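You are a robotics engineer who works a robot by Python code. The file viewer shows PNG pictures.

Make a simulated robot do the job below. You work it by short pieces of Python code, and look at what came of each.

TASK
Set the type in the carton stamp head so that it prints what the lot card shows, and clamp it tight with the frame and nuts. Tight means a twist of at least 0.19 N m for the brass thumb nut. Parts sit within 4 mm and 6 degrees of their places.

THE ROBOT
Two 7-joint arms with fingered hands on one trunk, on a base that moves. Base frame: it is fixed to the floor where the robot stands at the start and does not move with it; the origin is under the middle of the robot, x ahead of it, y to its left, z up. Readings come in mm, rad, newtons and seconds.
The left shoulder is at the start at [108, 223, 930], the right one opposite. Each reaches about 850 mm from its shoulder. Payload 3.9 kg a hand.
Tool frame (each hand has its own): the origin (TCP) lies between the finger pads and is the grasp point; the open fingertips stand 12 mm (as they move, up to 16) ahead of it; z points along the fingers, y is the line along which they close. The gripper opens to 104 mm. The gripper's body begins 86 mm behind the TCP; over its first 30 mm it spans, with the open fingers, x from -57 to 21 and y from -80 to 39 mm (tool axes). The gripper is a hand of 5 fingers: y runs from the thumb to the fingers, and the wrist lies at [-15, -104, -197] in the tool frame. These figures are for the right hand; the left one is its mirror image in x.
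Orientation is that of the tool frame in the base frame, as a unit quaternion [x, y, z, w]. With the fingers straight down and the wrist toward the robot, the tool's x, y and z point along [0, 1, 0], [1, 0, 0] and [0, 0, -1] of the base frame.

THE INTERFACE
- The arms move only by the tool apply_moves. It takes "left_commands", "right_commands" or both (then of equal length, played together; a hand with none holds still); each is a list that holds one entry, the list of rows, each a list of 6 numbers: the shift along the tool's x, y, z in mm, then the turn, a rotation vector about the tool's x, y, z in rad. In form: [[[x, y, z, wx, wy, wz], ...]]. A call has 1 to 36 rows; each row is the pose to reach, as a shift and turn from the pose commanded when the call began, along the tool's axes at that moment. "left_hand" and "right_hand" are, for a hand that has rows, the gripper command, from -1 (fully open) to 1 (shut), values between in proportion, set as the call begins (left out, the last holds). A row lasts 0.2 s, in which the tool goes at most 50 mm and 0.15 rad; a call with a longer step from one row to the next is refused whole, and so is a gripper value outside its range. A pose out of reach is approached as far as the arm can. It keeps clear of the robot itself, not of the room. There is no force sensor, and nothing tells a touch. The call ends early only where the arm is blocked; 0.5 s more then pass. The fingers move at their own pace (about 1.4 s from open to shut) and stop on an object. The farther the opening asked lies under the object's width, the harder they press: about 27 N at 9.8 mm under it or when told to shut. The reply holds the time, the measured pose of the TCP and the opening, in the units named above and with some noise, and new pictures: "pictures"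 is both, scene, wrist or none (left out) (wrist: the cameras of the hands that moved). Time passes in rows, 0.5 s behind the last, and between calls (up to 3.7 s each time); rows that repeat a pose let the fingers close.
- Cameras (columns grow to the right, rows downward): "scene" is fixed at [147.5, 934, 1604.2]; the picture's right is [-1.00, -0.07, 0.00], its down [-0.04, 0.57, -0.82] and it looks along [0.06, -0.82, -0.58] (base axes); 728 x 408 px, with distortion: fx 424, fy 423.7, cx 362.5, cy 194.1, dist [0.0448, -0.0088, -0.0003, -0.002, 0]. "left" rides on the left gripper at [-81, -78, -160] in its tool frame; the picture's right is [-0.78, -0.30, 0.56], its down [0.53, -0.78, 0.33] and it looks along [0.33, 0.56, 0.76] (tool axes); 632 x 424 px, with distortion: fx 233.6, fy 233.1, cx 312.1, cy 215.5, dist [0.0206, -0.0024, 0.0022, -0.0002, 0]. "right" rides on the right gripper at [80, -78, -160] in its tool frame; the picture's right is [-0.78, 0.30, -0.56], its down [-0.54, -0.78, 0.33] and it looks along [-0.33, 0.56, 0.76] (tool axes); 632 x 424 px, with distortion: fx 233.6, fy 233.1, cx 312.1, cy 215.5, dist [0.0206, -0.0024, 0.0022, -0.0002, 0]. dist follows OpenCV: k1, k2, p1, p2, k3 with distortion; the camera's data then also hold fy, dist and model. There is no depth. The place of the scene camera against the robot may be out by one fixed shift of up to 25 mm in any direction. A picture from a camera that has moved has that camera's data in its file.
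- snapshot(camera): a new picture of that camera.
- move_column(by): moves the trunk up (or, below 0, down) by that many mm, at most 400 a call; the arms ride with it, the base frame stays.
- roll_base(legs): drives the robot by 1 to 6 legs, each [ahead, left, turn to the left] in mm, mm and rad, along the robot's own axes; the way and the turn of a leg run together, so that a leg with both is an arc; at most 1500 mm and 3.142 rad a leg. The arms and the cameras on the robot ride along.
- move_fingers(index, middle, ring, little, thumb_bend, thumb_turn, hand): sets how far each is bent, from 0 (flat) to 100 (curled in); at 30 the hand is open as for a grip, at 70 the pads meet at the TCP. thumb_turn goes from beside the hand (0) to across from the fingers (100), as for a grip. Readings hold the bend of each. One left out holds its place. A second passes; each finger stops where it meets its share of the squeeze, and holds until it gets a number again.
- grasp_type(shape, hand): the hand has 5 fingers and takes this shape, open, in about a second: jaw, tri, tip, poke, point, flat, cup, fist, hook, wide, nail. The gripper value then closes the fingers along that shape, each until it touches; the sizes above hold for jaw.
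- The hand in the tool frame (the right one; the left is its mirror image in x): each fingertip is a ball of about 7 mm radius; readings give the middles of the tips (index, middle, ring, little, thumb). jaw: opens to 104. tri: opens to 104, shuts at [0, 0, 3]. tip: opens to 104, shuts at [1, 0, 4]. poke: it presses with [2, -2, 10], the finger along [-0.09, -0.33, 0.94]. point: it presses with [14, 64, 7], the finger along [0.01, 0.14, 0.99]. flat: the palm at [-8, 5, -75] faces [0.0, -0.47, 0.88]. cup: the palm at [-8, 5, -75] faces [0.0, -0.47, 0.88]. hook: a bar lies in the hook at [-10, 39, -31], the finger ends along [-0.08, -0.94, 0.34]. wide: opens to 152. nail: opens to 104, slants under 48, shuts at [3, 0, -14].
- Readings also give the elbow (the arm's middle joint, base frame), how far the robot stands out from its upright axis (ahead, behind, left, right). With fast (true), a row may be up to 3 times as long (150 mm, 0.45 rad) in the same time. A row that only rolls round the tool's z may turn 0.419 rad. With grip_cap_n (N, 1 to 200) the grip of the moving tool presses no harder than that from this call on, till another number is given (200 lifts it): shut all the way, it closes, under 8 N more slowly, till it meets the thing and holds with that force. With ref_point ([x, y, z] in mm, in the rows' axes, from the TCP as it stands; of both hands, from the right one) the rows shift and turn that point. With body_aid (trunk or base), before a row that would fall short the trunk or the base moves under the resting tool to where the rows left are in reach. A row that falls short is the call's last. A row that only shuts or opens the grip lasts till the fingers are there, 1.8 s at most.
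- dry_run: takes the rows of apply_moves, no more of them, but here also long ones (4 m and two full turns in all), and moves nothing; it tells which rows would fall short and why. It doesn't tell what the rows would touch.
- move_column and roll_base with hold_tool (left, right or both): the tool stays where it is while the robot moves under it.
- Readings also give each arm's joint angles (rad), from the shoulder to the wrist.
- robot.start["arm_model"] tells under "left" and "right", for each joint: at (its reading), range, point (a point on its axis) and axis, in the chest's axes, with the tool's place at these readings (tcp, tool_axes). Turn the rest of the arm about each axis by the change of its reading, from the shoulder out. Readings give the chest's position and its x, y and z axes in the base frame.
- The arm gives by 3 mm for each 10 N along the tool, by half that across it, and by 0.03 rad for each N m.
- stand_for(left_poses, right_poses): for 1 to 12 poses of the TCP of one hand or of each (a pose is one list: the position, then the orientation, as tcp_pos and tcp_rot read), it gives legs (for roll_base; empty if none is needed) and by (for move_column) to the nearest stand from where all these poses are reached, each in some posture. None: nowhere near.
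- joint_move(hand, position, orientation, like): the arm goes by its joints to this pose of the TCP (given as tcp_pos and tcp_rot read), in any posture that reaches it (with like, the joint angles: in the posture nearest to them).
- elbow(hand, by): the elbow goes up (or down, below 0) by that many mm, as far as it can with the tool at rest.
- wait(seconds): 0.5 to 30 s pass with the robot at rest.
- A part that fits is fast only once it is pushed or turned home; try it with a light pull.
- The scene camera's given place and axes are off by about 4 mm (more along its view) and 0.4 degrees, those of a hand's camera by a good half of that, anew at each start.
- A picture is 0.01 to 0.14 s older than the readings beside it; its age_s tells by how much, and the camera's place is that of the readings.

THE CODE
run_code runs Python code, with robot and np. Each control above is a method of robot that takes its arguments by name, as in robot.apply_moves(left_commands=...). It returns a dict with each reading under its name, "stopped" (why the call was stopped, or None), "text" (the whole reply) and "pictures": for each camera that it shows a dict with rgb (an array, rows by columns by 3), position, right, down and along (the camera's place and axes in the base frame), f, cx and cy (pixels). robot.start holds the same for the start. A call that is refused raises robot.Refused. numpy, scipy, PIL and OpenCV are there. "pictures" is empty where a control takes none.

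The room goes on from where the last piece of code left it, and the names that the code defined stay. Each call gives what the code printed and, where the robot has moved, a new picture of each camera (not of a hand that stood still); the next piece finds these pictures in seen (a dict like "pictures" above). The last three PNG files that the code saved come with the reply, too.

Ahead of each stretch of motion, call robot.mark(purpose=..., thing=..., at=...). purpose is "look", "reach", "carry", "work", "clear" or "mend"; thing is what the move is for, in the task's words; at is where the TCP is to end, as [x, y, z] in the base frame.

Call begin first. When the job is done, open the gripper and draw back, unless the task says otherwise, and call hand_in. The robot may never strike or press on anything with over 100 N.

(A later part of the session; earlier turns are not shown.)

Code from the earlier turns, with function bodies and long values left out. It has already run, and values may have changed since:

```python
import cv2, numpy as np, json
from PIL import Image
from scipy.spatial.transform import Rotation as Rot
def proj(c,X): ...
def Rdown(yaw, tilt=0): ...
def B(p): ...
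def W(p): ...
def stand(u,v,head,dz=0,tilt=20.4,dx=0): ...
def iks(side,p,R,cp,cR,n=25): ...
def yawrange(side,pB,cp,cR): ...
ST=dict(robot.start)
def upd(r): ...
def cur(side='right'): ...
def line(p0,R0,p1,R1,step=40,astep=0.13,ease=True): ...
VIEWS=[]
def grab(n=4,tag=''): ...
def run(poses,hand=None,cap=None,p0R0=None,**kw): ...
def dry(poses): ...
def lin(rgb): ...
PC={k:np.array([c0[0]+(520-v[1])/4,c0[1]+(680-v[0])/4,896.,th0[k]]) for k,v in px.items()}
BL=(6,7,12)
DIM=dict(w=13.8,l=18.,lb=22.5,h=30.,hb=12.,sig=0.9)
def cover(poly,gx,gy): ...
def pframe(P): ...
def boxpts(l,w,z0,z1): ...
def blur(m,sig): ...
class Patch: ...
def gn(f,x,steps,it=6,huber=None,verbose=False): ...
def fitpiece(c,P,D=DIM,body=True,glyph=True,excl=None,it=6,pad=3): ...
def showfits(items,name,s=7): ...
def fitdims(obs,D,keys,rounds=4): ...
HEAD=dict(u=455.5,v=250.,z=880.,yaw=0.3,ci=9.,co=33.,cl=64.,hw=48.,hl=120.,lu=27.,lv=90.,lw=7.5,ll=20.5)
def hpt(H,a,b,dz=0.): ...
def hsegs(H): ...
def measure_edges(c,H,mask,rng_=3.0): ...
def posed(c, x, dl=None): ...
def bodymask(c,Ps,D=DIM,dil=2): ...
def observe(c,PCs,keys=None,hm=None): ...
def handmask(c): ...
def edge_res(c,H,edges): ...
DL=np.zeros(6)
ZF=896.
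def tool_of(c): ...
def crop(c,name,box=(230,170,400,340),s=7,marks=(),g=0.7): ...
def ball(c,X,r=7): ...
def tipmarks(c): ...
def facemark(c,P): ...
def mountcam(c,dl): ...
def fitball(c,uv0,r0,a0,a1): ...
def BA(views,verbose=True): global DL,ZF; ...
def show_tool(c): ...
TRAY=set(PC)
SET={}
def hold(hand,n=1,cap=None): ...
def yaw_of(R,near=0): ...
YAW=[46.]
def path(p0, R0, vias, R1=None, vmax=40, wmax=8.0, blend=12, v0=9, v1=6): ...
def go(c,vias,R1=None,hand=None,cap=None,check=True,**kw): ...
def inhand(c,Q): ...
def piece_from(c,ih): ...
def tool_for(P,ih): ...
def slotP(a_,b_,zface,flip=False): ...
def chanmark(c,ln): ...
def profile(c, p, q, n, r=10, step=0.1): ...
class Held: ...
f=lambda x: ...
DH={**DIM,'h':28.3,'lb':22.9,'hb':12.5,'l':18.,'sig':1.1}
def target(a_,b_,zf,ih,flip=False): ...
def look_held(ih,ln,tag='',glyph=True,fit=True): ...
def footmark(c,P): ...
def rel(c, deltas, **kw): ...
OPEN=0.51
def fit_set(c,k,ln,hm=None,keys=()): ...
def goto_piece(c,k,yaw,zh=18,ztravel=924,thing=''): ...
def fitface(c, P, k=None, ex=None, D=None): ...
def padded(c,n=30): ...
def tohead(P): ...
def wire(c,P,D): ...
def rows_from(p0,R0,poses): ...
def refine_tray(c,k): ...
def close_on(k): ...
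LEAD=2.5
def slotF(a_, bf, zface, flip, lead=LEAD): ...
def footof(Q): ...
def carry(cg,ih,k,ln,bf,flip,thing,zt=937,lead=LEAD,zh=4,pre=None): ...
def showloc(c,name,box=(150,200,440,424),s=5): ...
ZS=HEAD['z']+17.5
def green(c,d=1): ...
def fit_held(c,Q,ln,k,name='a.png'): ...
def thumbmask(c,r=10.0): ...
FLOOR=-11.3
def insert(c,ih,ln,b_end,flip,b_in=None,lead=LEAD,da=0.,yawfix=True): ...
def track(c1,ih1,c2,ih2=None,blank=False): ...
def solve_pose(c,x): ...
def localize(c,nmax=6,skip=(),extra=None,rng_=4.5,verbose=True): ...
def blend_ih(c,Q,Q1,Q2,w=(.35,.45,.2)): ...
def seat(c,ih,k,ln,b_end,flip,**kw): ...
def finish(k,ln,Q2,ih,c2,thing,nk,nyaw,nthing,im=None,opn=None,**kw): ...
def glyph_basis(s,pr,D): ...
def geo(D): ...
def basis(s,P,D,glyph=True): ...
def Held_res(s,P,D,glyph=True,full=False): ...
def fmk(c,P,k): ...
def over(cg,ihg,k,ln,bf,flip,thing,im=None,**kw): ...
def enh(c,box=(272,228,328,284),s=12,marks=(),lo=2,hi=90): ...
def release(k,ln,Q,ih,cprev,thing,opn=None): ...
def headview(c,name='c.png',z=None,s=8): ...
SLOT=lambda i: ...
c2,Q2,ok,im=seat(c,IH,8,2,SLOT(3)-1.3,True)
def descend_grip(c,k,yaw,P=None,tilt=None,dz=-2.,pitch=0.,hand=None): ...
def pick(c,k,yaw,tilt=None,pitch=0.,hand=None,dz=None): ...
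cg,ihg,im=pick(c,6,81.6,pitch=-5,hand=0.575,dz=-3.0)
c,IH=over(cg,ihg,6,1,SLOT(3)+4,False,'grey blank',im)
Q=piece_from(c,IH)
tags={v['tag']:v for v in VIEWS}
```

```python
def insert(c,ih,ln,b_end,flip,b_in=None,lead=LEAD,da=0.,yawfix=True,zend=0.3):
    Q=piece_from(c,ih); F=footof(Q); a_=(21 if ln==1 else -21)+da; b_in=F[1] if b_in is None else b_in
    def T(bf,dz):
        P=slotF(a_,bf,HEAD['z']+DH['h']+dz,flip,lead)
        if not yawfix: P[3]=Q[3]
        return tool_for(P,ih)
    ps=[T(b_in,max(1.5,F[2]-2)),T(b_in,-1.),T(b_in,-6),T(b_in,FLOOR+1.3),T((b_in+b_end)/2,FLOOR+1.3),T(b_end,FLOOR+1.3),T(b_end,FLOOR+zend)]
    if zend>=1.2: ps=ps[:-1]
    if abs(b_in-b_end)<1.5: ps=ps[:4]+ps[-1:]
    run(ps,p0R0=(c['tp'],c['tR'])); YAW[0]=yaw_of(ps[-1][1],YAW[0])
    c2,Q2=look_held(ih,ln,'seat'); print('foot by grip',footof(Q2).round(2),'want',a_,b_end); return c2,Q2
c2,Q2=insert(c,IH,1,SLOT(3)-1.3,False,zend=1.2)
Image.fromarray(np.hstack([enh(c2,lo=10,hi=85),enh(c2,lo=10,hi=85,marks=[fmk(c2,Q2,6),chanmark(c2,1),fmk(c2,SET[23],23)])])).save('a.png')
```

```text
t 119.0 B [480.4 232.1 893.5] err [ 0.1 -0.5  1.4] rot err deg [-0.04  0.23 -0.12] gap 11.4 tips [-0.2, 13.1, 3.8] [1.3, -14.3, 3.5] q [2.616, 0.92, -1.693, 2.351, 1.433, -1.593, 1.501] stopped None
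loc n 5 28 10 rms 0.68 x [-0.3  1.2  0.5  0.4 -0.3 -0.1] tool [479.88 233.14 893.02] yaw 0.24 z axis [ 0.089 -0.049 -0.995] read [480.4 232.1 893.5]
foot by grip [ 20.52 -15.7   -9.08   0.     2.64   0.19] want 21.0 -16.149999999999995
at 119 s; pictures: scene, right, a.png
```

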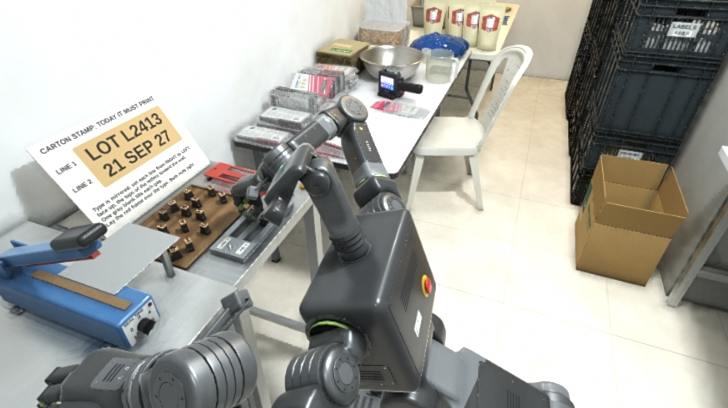

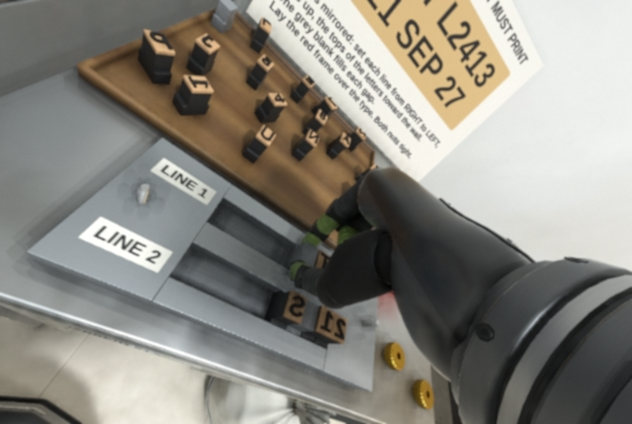

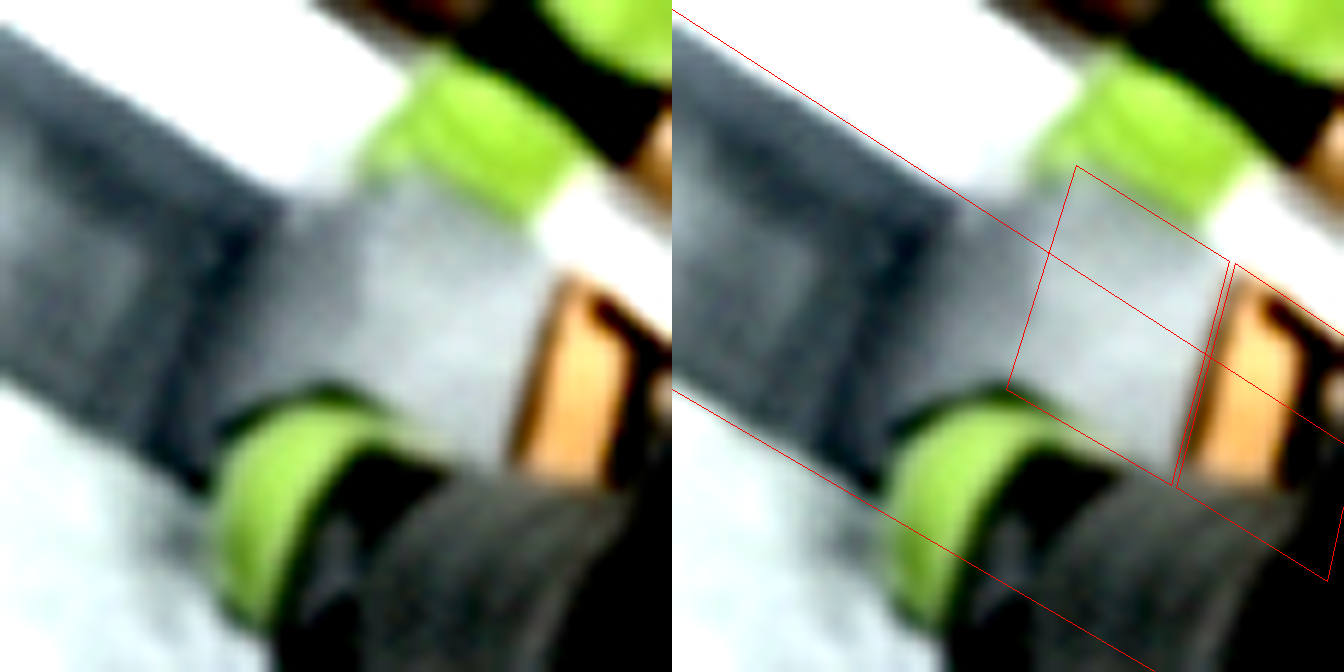

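```python
c=finish(6,1,Q2,IH,c2,'grey blank',3,-6.8,'type E',opn=0.58)
SET[6]=slotP(21,SLOT(3),ZS); SET[23]=slotP(21.2,SLOT(2),ZS)
Q5=refine_tray(c,5)
import shutil; shutil.copy('a.png','c.png')
```

```text
t 120.4 B [481.6 233.  894.5] err [1.2 0.9 1. ] rot err deg [0. 0. 0.] gap 21.2 tips [-0.7, 19.3, 4.9] [-0.8, -19.2, 2.3] q [2.616, 0.92, -1.693, 2.351, 1.433, -1.595, 1.499] stopped None
loc n 5 28 10 rms 0.63 x [-0.4  1.2  0.4  0.3 -0.3 -0.1] tool [480.27 232.72 893.13] yaw 0.2 z axis [ 0.09  -0.05  -0.995] read [481.6 233.  894.5]
t 123.2 B [704.1 305.5 910.3] err [ 1.  -0.9 -0. ] rot err deg [-0.03 -0.57 -0.11] gap 21.5 tips [-0.3, 17.9, 3.7] [0.4, -19.0, 3.3] q [2.398, 0.452, -1.766, 1.356, 1.391, -1.396, 1.145] stopped None
12 rows
loc n 6 0 0 rms 0.86 x [ 1.3 -0.1  0.1 -2.2 -0.3 -2.6] tool [704.17 305.85 910.23] yaw -6.93 z axis [ 0.008 -0.004 -1.   ] read [704.1 305.5 910.3]
piece 3 [704.62 306.65 892.3   -6.63] was [704.29 306.31 892.3   -6.76] e 0.019
piece 5 [703.82 205.73 892.3  106.08] was [707.22 203.61 892.3   82.32] e 0.046
at 123 s; pictures: scene, right, a.png, b.png, c.png
```

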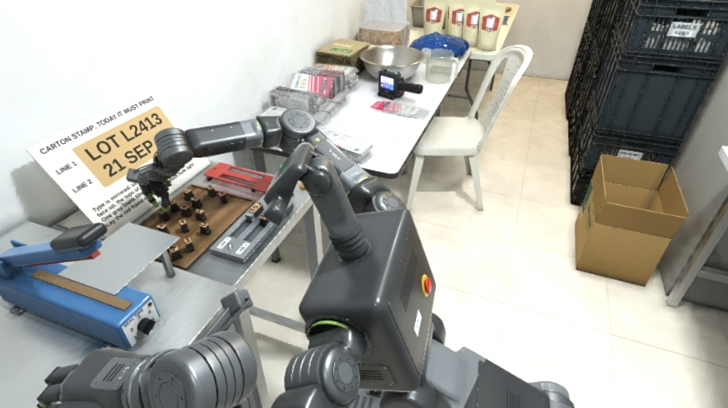

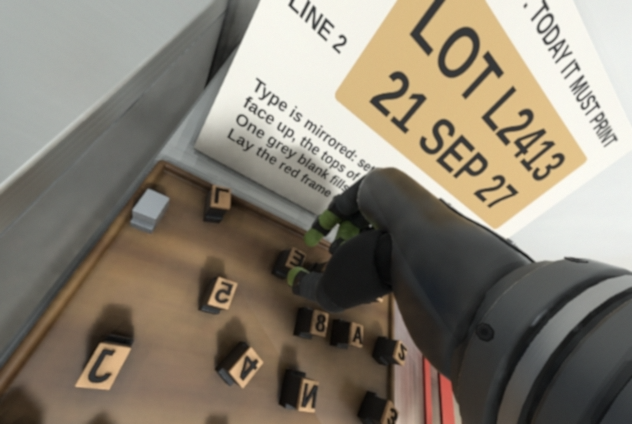

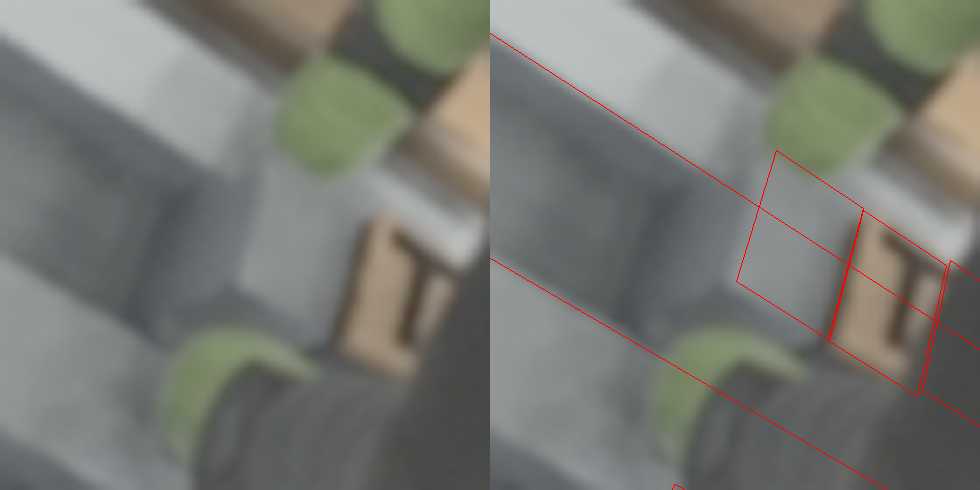

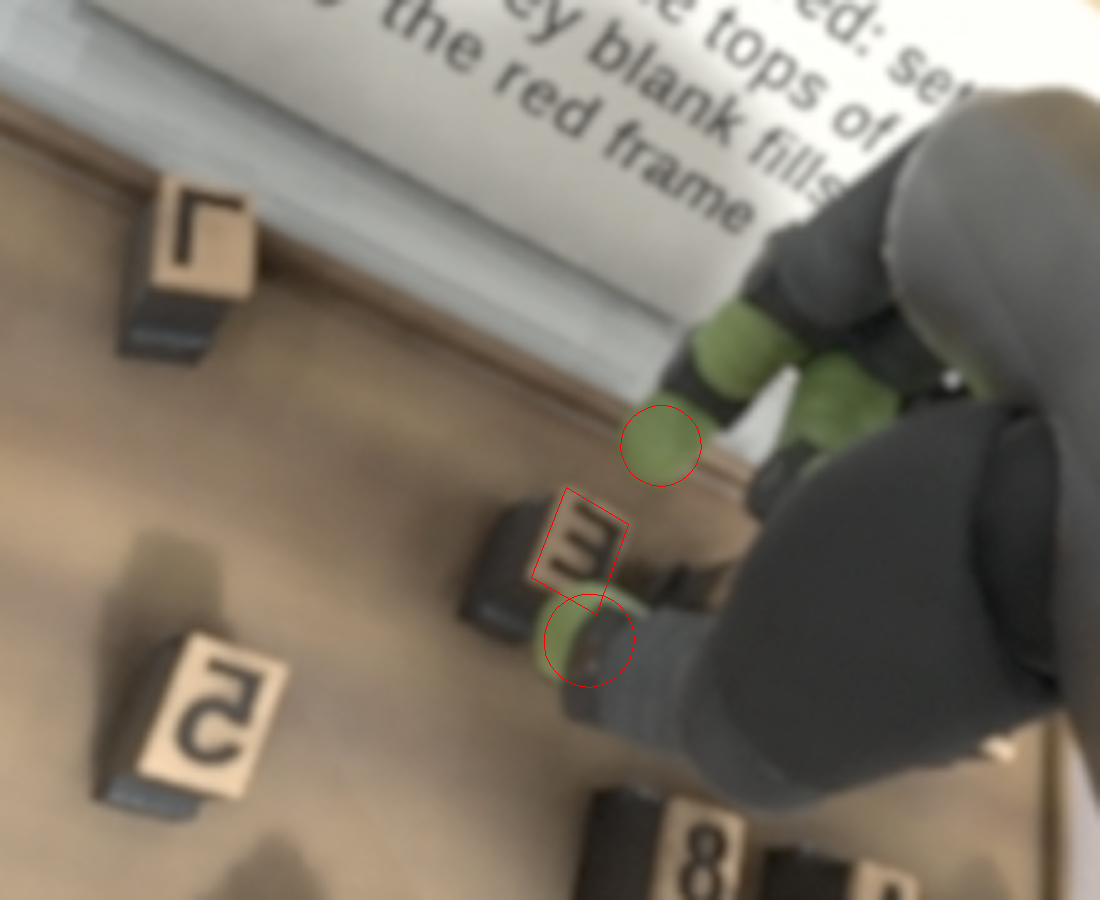

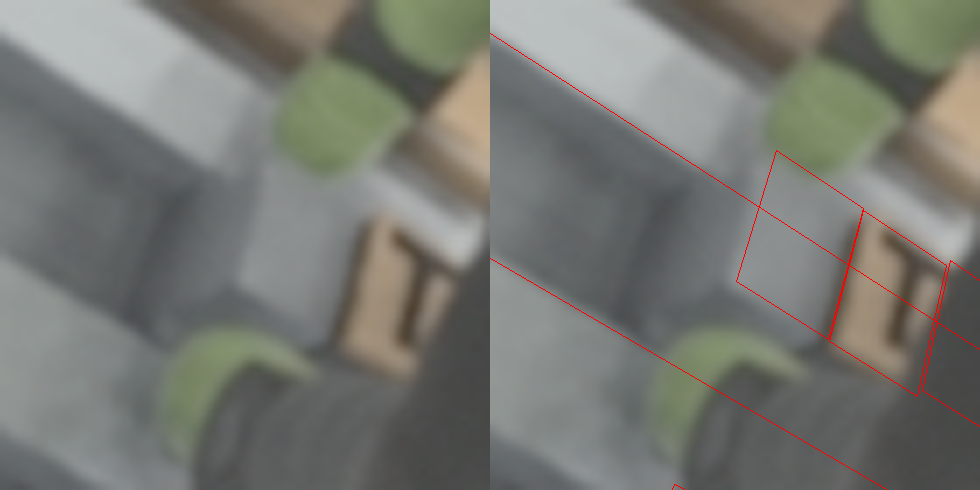

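```python
cg,ihg,im=pick(c,3,-6.7,hand=OPEN)
c,IH=over(cg,ihg,3,2,SLOT(4)+4,False,'type E',im)
```

```text
piece 3 [704.62 306.65 892.3   -6.63] was [704.29 306.31 892.3   -6.76] e 0.019
t 124.4 B [705.  305.5 891.2] err [ 1.2 -1.1  0.4] rot err deg [ 0.31  0.19 -0.21] gap 24.4 tips [0.4, 19.4, 3.5] [-1.3, -21.1, 3.1] q [2.367, 0.461, -1.77, 1.377, 1.374, -1.381, 1.168] stopped None
loc n 5 0 0 rms 0.96 x [ 1.6 -0.2  0.2 -1.  -0.2 -0.6] tool [704.14 306.47 890.92] yaw -6.9 z axis [-0.003  0.002 -1.   ] read [705.  305.5 891.2]
off target (tool axes) [-0.05  0.39 -0.12]
piece 3 [704.78 307.3  892.3   -6.2 ] was [704.29 306.31 892.3   -6.76] e 0.022
t 125.8 B [705.1 306.7 892.1] err [0.1 1.2 0.9] rot err deg [0. 0. 0.] gap 14.6 tips [0.5, 14.6, 4.4] [0.7, -13.8, 2.7] q [2.367, 0.459, -1.77, 1.375, 1.374, -1.381, 1.168] stopped None
loc n 3 0 0 rms 0.79 x [ 1.8  0.1 -0.5 -0.4 -0.4 -1.7] tool [703.84 307.09 891.22] yaw -6.96 z axis [-0.004  0.001 -1.   ] read [705.1 306.7 892.1]
  track along,across [0.65 0.05] corr 0.966 free [ 0.64  0.05 -0.11]
in hand [-0.05  1.43 -1.09]
t 129.0 B [437.8 249.4 908.2] err [ 0.4 -2.3 -1.1] rot err deg [0.46 0.11 0.13] gap 13.9 tips [0.5, 14.6, 4.4] [0.7, -13.8, 2.7] q [2.663, 0.857, -1.616, 2.353, 1.639, -1.644, 1.567] stopped None
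14 rows
loc n 5 25 9 rms 0.54 x [-0.2  0.6  0.2 -1.3  1.2 -1. ] tool [436.1  250.15 909.06] yaw 0.16 z axis [-0.006 -0.037 -0.999] read [437.8 249.4 908.2]
foot by grip [-22.33   1.89   3.78   0.13   2.13   0.08] want [-21.     3.2    4.03   0.     2.5   -0.01]
  track along,across [0.42 0.43] corr 0.955 free [ 0.42  0.44 -1.2 ]
foot tracked [-21.91   2.32   3.76   0.13   2.13   0.08]
foot fit3 [-22.37   2.26   3.76  -1.21   2.13   0.13] e 0.0259  fit5 [-22.56   1.52   3.81   0.7    3.87   1.53] e 0.0232
foot used [-22.26   2.3    3.76  -0.28   2.13   0.09]
at 129 s; pictures: scene, right, a.png
```

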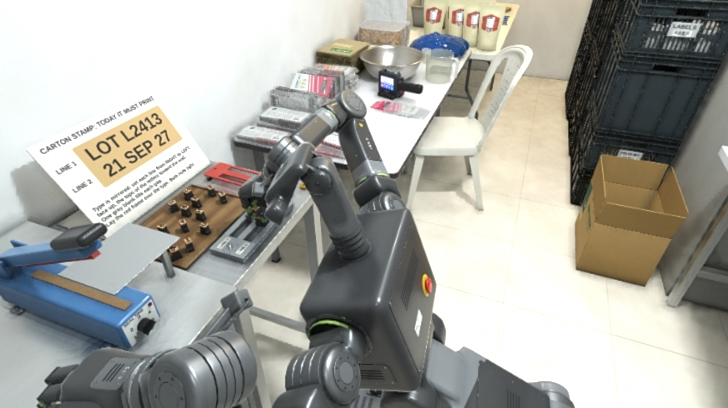

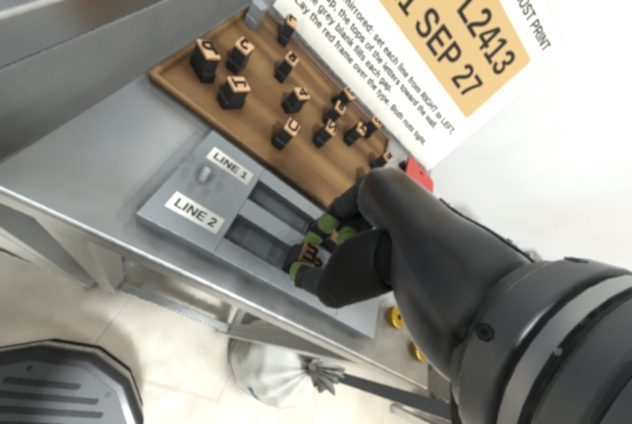

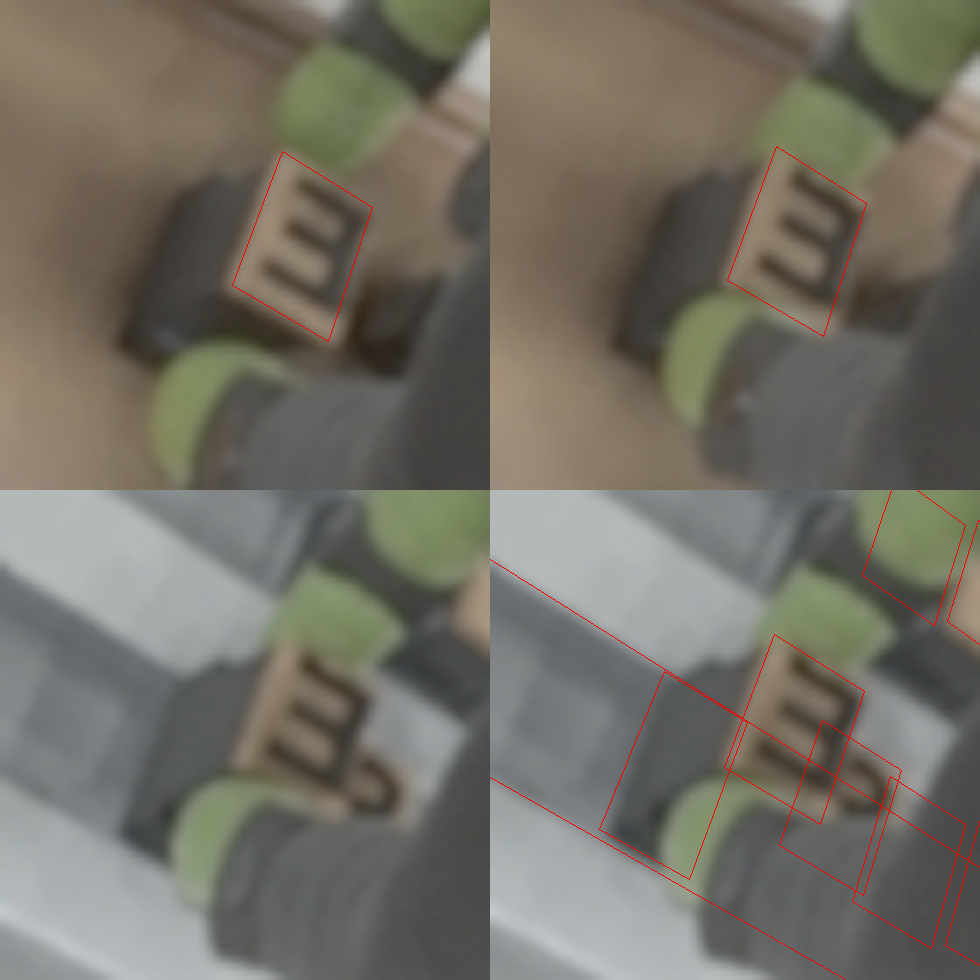

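```python
c2,Q2,ok,im=seat(c,IH,3,2,SLOT(4)-1.3,False); print(ok)
if ok: c=finish(3,2,Q2,IH,c2,'type E',1,18.,'type L',im)
```

```text
t 130.6 B [437.9 246.5 894.1] err [ 0.5  0.5 -0.2] rot err deg [ 0.01 -0.12  0.15] gap 13.9 tips [0.5, 14.6, 4.4] [1.4, -14.4, 2.6] q [2.635, 0.874, -1.632, 2.384, 1.599, -1.634, 1.571] stopped None
loc n 5 25 9 rms 0.64 x [-1.6  2.4  1.  -1.1 -0.4 -0.4] tool [437.38 246.34 895.23] yaw 0.66 z axis [-0.003 -0.046 -0.999] read [437.9 246.5 894.1]
foot by grip [-20.94  -1.74 -10.06   0.22   2.63  -0.04] want -21.0 -2.099999999999997
  track along,across [ 0.02 -0.21] corr 0.973 free [ 0.02 -0.2  -0.4 ]
True
t 132.1 B [438.4 244.8 893.5] err [ 0.6 -1.7 -0.6] rot err deg [0. 0. 0.] gap 25.6 tips [0.2, 19.8, 4.4] [0.4, -20.0, 2.8] q [2.634, 0.876, -1.632, 2.386, 1.595, -1.632, 1.571] stopped None
loc n 5 25 9 rms 0.50 x [-0.2  0.7 -0.1 -0.2  0.3 -1.3] tool [437.46 245.88 894.33] yaw 0.67 z axis [-0.003 -0.046 -0.999] read [438.4 244.8 893.5]
  track along,across [ 0.01 -0.49] corr 0.970 free [ 0.02 -0.5   0.42]
settled: by letter [-20.99  -1.23]  by face [-20.84  -0.69] 1.5
t 135.4 B [727.  381.4 910.8] err [ 1.  -1.7  0.5] rot err deg [-0.05 -0.1   0.  ] gap 25.7 tips [0.2, 19.8, 4.4] [0.4, -20.0, 2.8] q [2.286, 0.307, -1.646, 1.105, 1.487, -1.232, 0.649] stopped None
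14 rows
loc n 2 0 0 rms 0.31 x [ 0.3  0.6  0.2 -0.1 -0.3 -1.2] tool [726.86 382.16 912.28] yaw 18.02 z axis [ 0.003 -0.003 -1.   ] read [727.  381.4 910.8]
piece 1 [727.69 385.   892.3   20.05] was [727.14 383.47 892.3   17.6 ] e 0.052
at 135 s; pictures: scene, right, a.png, b.png
```

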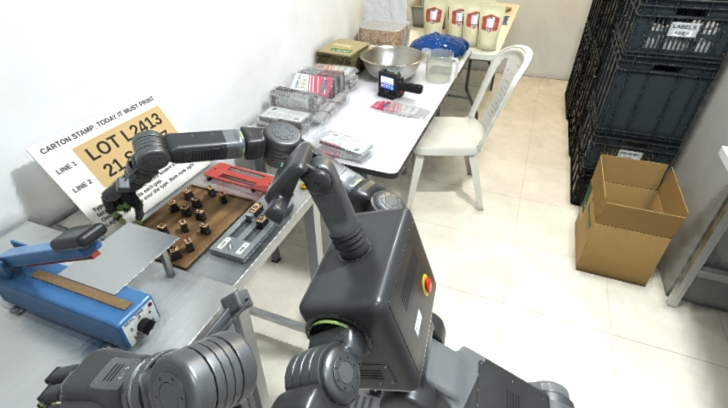

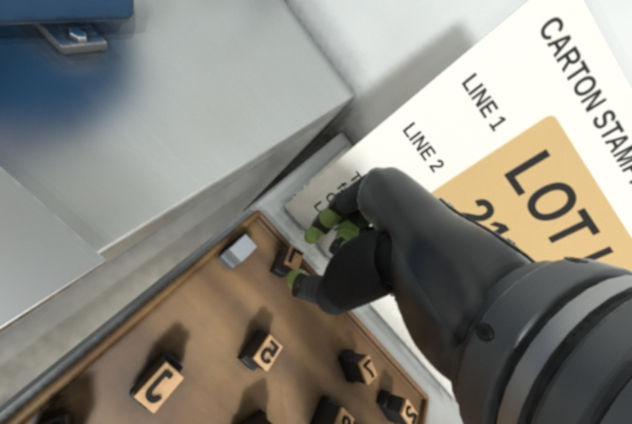

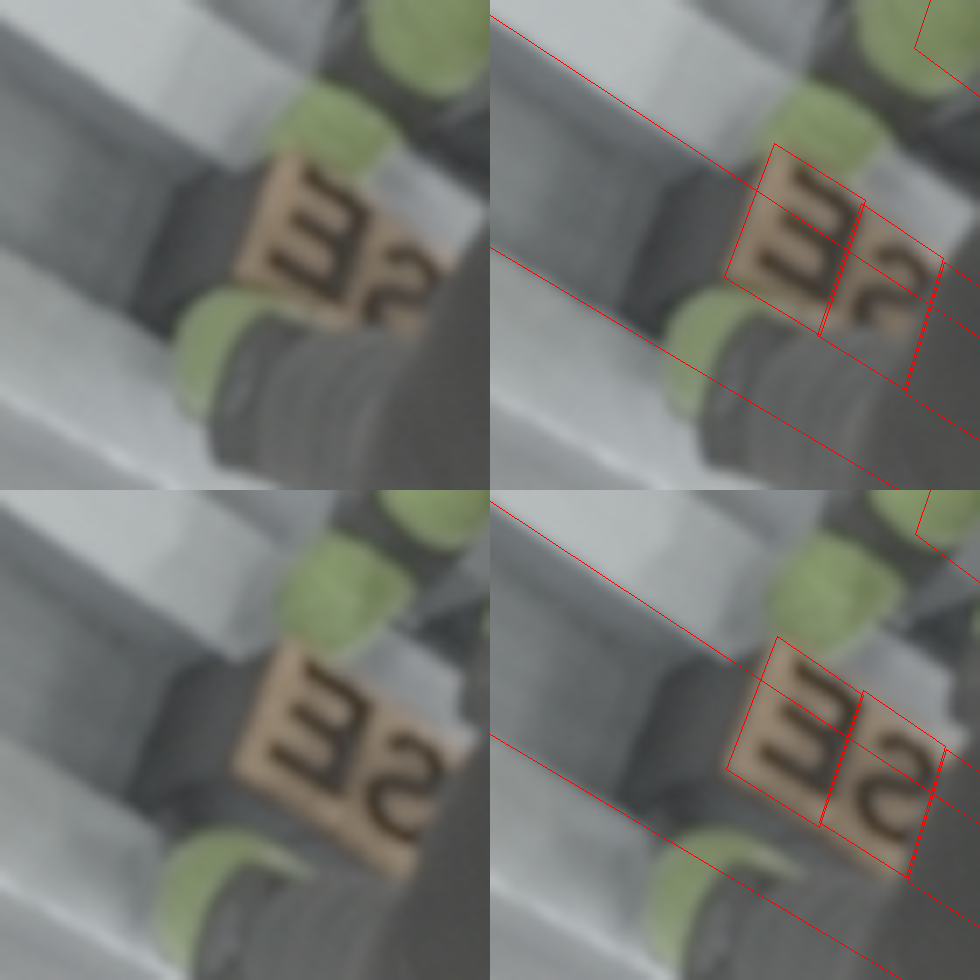

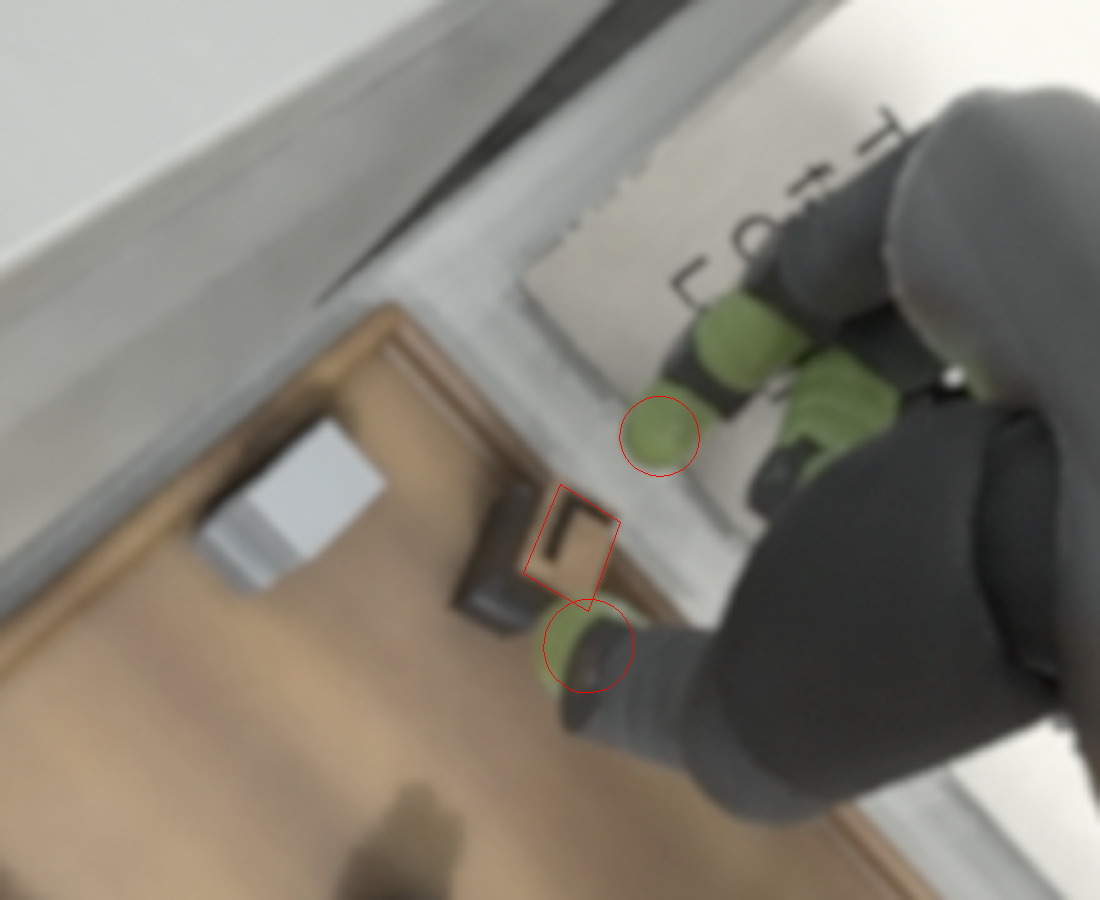

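```python
SET[3]=slotP(-20.9,SLOT(4),ZS); PC[1][:]=[727.5,383.9,ZF,18.6]
SKIPLM={5}
def localize(c,nmax=6,skip=(),extra=None,rng_=4.5,verbose=True):
    x=c.get('x0',np.zeros(6)); c.update(posed(c,x,DL)); hm=handmask(c)
    others={**{k:PC[k] for k in TRAY},**SET}
    if extra is not None: hm=hm|extra
    cand=[]
    for k in TRAY:
        if k in skip or k in SKIPLM: continue
        X=W(PC[k][:3]); 
        if (X-c['position'])@c['along']<60: continue
        uv=proj(c,X)
        if 25<uv[0]<607 and 25<uv[1]<412 and not hm[int(uv[1]),int(uv[0])]: cand.append((np.linalg.norm(X-c['position'])+(150 if k in(19,) else 0),k))
    keys=[k for d,k in sorted(cand)][:nmax+3]; c['obs']={}
    cp_=padded(c,40); hmp=np.pad(hm,((0,40),(0,0)),constant_values=True)
    for k in keys:
        if len(c['obs'])>=nmax: break
        P=PC[k]; o,R=pframe(P); uv=proj(c,boxpts(DIM['l'],DIM['w'],0,0)@R.T+o).round().astype(int)
        if uv.min()<8 or uv[:,0].max()>622 or uv[:,1].max()>421 or hm[uv[:,1],uv[:,0]].any(): continue
        ex=hmp|bodymask(cp_,[others[j] for j in others if j!=k],dil=1)
        Q,e,pa=fitpiece(cp_,P,DIM,glyph=k not in BL,excl=ex,it=4)
        if Q is not None and abs(Q[3]-P[3])<6: c['obs'][k]=(proj(c,W(Q[:3])),Q[3],e,Q)
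    em=hm|bodymask(c,list(SET.values()),dil=1) if SET else hm
    for rep,rg in enumerate((rng_,2.5,1.5)):
        c['edges']=[e for e in measure_edges(c,HEAD,em,rg) if not(e[0].startswith('seam') and (rep==0 or e[4]<0.04))]
        x,s=solve_pose(c,x); c['x']=x.copy(); c.update(posed(c,x,DL))
    c['tp'],c['tR']=tool_of(c)
    nv=sum(e[0][:2] in('ce','lb','se') for e in c['edges'])
    if verbose: print('loc n',list(c['obs']),len(c['edges']),nv,'rms %.2f'%np.sqrt(np.mean(s.fun**2)),'x',x.round(1),end=' '); show_tool(c)
    return c
c=localize(c,skip=(1,))
cg,ihg,im=pick(c,1,18.6,pitch=-4)
c,IH=over(cg,ihg,1,1,SLOT(4)+4,True,'type L',im)
```

```text
loc n [15, 7, 9, 4] 0 0 rms 0.51 x [ 0.4  0.3 -0.8 -1.4 -0.3 -1.3] tool [727.07 381.66 911.4 ] yaw 18.02 z axis [ 0.004 -0.004 -1.   ] read [727.  381.4 910.8]
piece 1 [727.47 384.59 892.3   19.86] was [727.5 383.9 892.3  18.6] e 0.052
t 136.5 B [726.2 385.4 891.6] err [-0.4  1.4  0.9] rot err deg [ 0.46  0.35 -0.01] gap 25.7 tips [0.2, 19.8, 4.4] [0.4, -20.0, 2.8] q [2.253, 0.361, -1.66, 1.229, 1.401, -1.147, 0.745] stopped None
loc n [7, 9, 4] 0 0 rms 0.75 x [ 0.2  0.4  0.2 -3.1 -0.2 -2.1] tool [726.71 384.93 890.04] yaw 18.52 z axis [ 0.062  0.025 -0.998] read [726.2 385.4 891.6]
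off target (tool axes) [0.89 0.37 0.73]
piece 1 [727.64 384.88 892.3   19.24] was [727.5 383.9 892.3  18.6] e 0.029
t 137.9 B [727.1 385.1 890.7] err [ 0.9 -0.2 -0.9] rot err deg [0. 0. 0.] gap 13.8 tips [0.9, 13.5, 4.4] [0.0, -15.0, 2.7] q [2.253, 0.361, -1.66, 1.227, 1.401, -1.147, 0.744] stopped None
loc n [7, 9, 4] 0 0 rms 0.70 x [ 0.2  0.2  0.1 -2.9 -0.3 -2.1] tool [727.07 384.93 889.42] yaw 18.52 z axis [ 0.061  0.025 -0.998] read [727.1 385.1 890.7]
  track along,across [ 0.27 -0.16] corr 0.980 free [ 0.26 -0.16  0.57]
in hand [-0.65  0.82 -2.84]
t 143.7 B [480.7 250.7 907.7] err [-0.8 -0.4  0.2] rot err deg [ 0.07 -0.28 -0.23] gap 13.8 tips [0.9, 13.5, 4.4] [0.0, -15.0, 2.7] q [2.564, 0.476, -2.061, 1.414, 2.707, -1.972, -2.122] stopped None
27 rows
loc n [] 7 1 rms 0.46 x [ 1.7 -0.5 -0.5 -0.5 -1.1 -0.2] tool [481.47 250.95 906.55] yaw 179.86 z axis [-0.058 -0.044 -0.997] read [480.7 250.7 907.7]
foot by grip [21.22  3.17  3.04 -0.23  2.27 -0.45] want [21.    3.2   4.03  0.    2.5  -0.01]
  track along,across [-0.04 -0.3 ] corr 0.875 free [-0.02 -0.31 -0.59]
foot tracked [21.27  3.47  3.03 -0.23  2.27 -0.45]
foot fit3 [21.26  3.32  3.03 -0.17  2.27 -0.45] e 0.0653  fit5 [21.8   3.47  3.04 -1.27  1.87 -2.1 ] e 0.0617
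foot used [21.37  3.4   3.03 -0.21  2.27 -0.45]
at 144 s; pictures: scene, right, a.png
```

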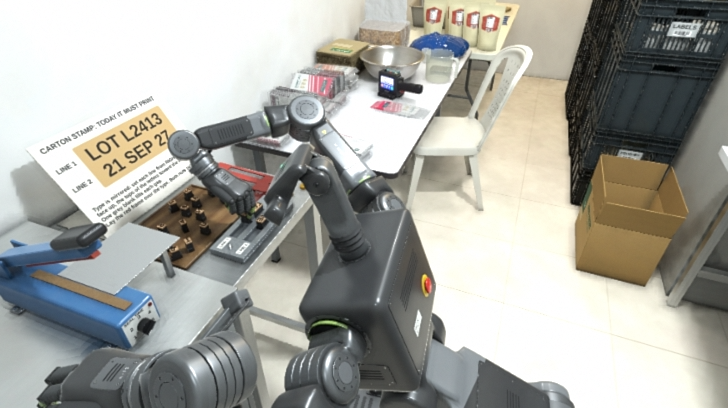

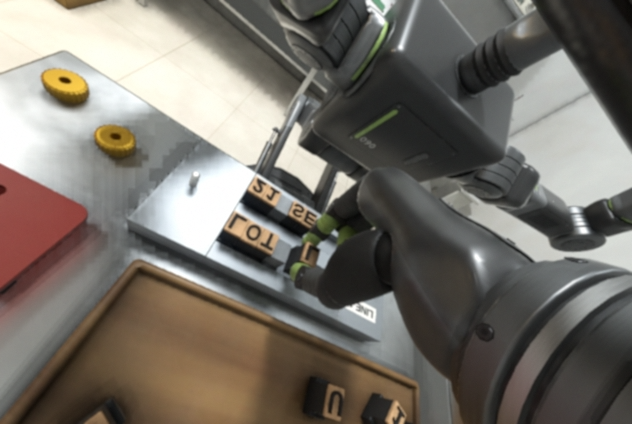

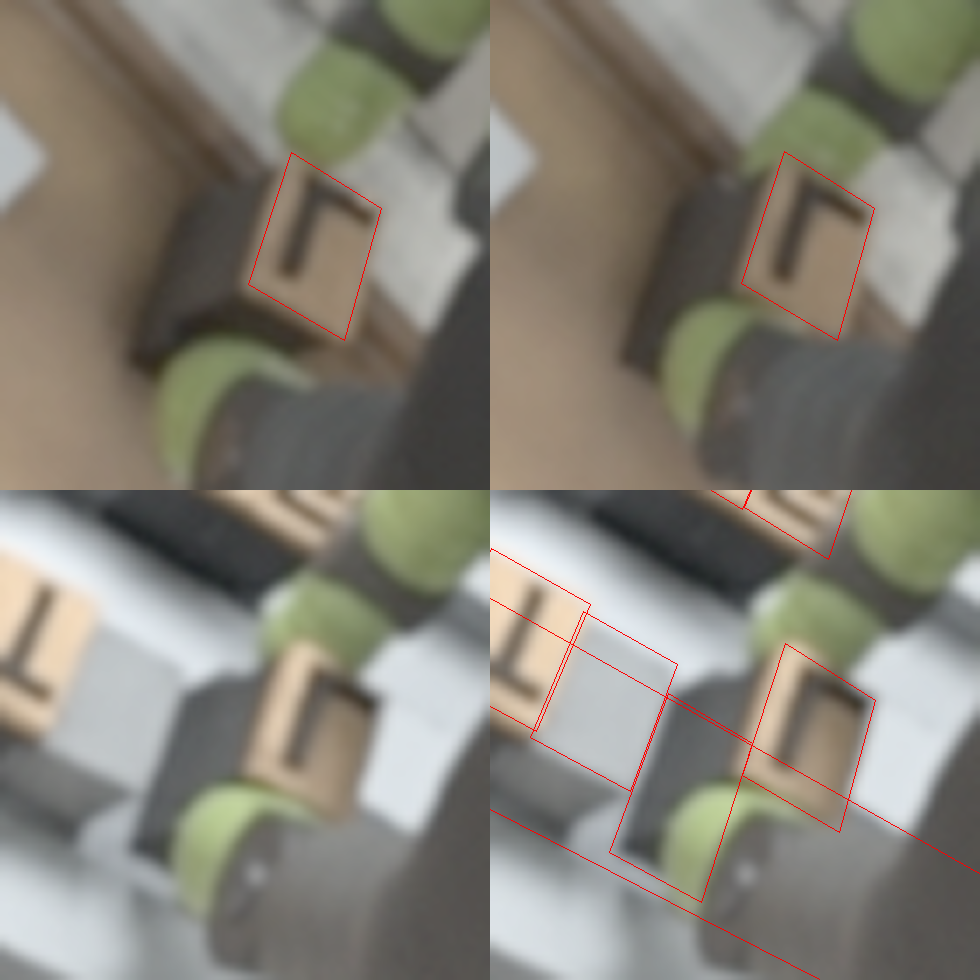

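```python
print([(e[0],round(float(r*e[3]),2),round(e[4],2)) for e,r in zip(c['edges'],edge_res(c,HEAD,c['edges']))])
def outline(c): return proj(c,hpt(HEAD,np.array([48,48,-48,-48.]),np.array([-120,120,120,-120.])))
mk=[e[1][None] for e in c['edges']]+[chanmark(c,1),chanmark(c,2),outline(c)]+[fmk(c,P,j) for j,P in SET.items()]+[fmk(c,PC[k],k) for k in (21,20)]
crop(c,'a.png',box=(120,130,420,424),s=5,marks=mk)
```

```text
[('lb11', -0.01, 0.3), ('far0', 0.0, 0.39), ('far1', 0.0, 0.42), ('far2', 0.1, 0.37), ('far3', -0.0, 0.27), ('far4', -0.0, 0.32), ('far5', -0.0, 0.33)]
at 144 s; pictures: a.png
```

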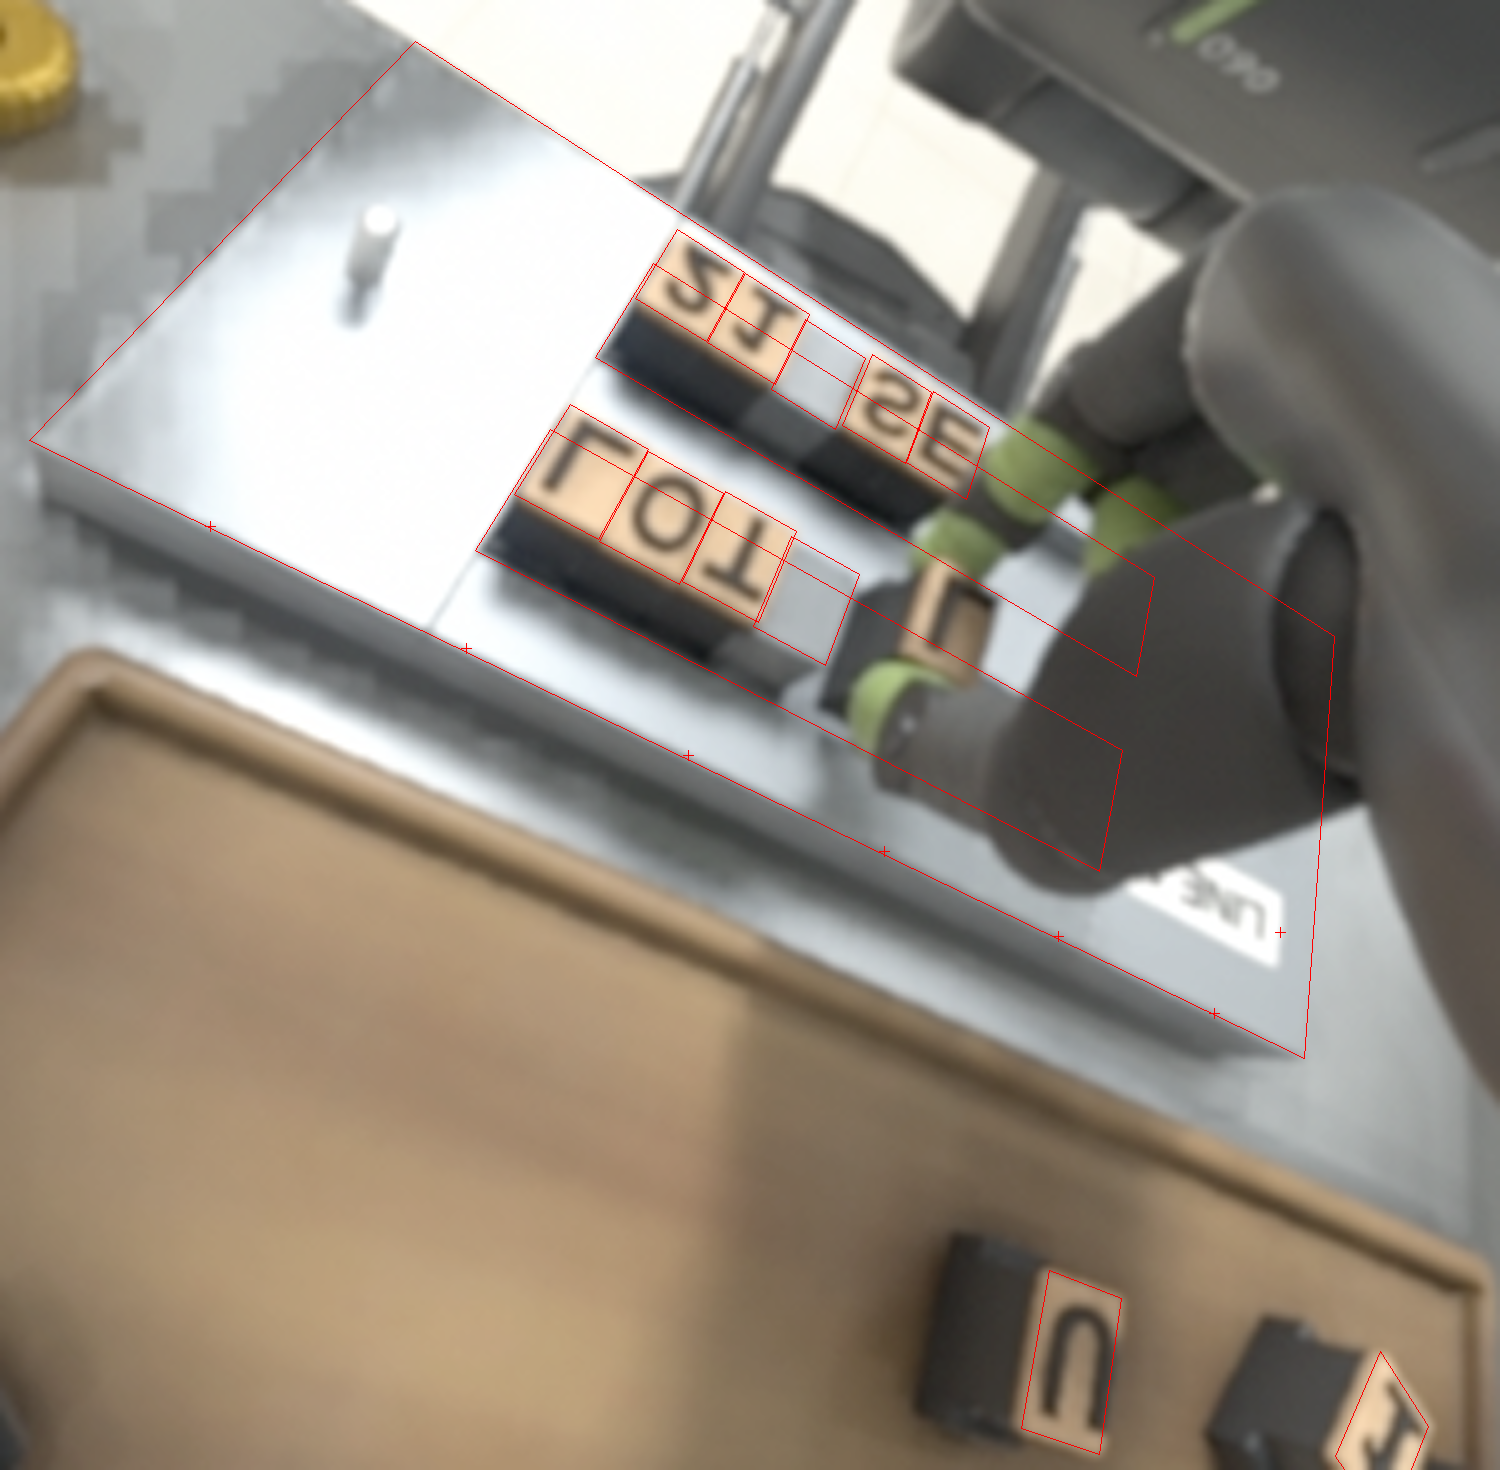

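```python
c2,Q2,ok,im=seat(c,IH,1,1,SLOT(4)-1.3,True,da=-0.1); print(ok)
if ok: cr=finish(1,1,Q2,IH,c2,'type L',None,0,'',im,opn=0.56)
# hand outline against the sealer plate for the P
for yaw,tilt in ((59.4,0),(59.4,10),(59.4,15)):
    Rg=Rdown(yaw)@Rot.from_euler('y',np.radians(tilt)).as_matrix(); g=W([PC[19][0],PC[19][1],ZF-1.5])
    print(tilt,[B(g+Rg@np.array(p,float)).round().tolist() for p in ([21,39,-86],[21,39,-116],[24,50,-60],[22,48,-86],[24,30,-129],[80,-78,-160])])
print(PC[19])
```

```text
t 145.6 B [481.6 244.5 894. ] err [ 0.4 -1.1  1.5] rot err deg [-0.08  0.28  0.36] gap 11.7 tips [0.4, 14.3, 4.0] [-0.1, -14.2, 2.5] q [2.536, 0.494, -2.058, 1.435, 2.679, -1.963, -2.131] stopped None
loc n [] 5 1 rms 0.42 x [ 1.4  0.3  0.3  0.5 -0.8 -0.9] tool [482.2  245.57 892.88] yaw -179.67 z axis [-0.068 -0.049 -0.997] read [481.6 244.5 894. ]
foot by grip [ 21.82  -2.1  -10.64   0.28   2.51   0.09] want 20.9 -2.099999999999997
  track along,across [0.55 0.48] corr 0.977 free [ 0.56  0.48 -0.3 ]
True
t 147.1 B [481.7 244.3 893.9] err [ 0.1 -0.2 -0.1] rot err deg [0. 0. 0.] gap 23.3 tips [-0.5, 19.2, 3.0] [0.3, -20.1, 2.7] q [2.536, 0.494, -2.059, 1.433, 2.679, -1.963, -2.131] stopped None
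loc n [] 4 1 rms 0.39 x [ 1.3  0.2  0.2  0.4 -0.8 -0.7] tool [482.12 245.2  892.72] yaw -179.66 z axis [-0.068 -0.05  -0.997] read [481.7 244.3 893.9]
  track along,across [-0.67 -0.12] corr 0.970 free [-0.67 -0.12  0.66]
settled: by letter [21.67 -0.98]  by face [20.18 -2.48] -0.5
0 [[571.0, 456.0, 977.0], [571.0, 456.0, 1007.0], [574.0, 467.0, 951.0], [575.0, 464.0, 977.0], [564.0, 450.0, 1020.0], [461.0, 386.0, 1051.0]]
10 [[584.0, 448.0, 979.0], [589.0, 446.0, 1009.0], [584.0, 462.0, 954.0], [588.0, 457.0, 979.0], [584.0, 438.0, 1022.0], [486.0, 371.0, 1062.0]]
15 [[591.0, 445.0, 979.0], [598.0, 441.0, 1008.0], [588.0, 459.0, 955.0], [595.0, 453.0, 980.0], [594.0, 433.0, 1022.0], [499.0, 363.0, 1066.0]]
[569.585 411.939 892.3    59.442]
at 147 s; pictures: scene, right, a.png
```

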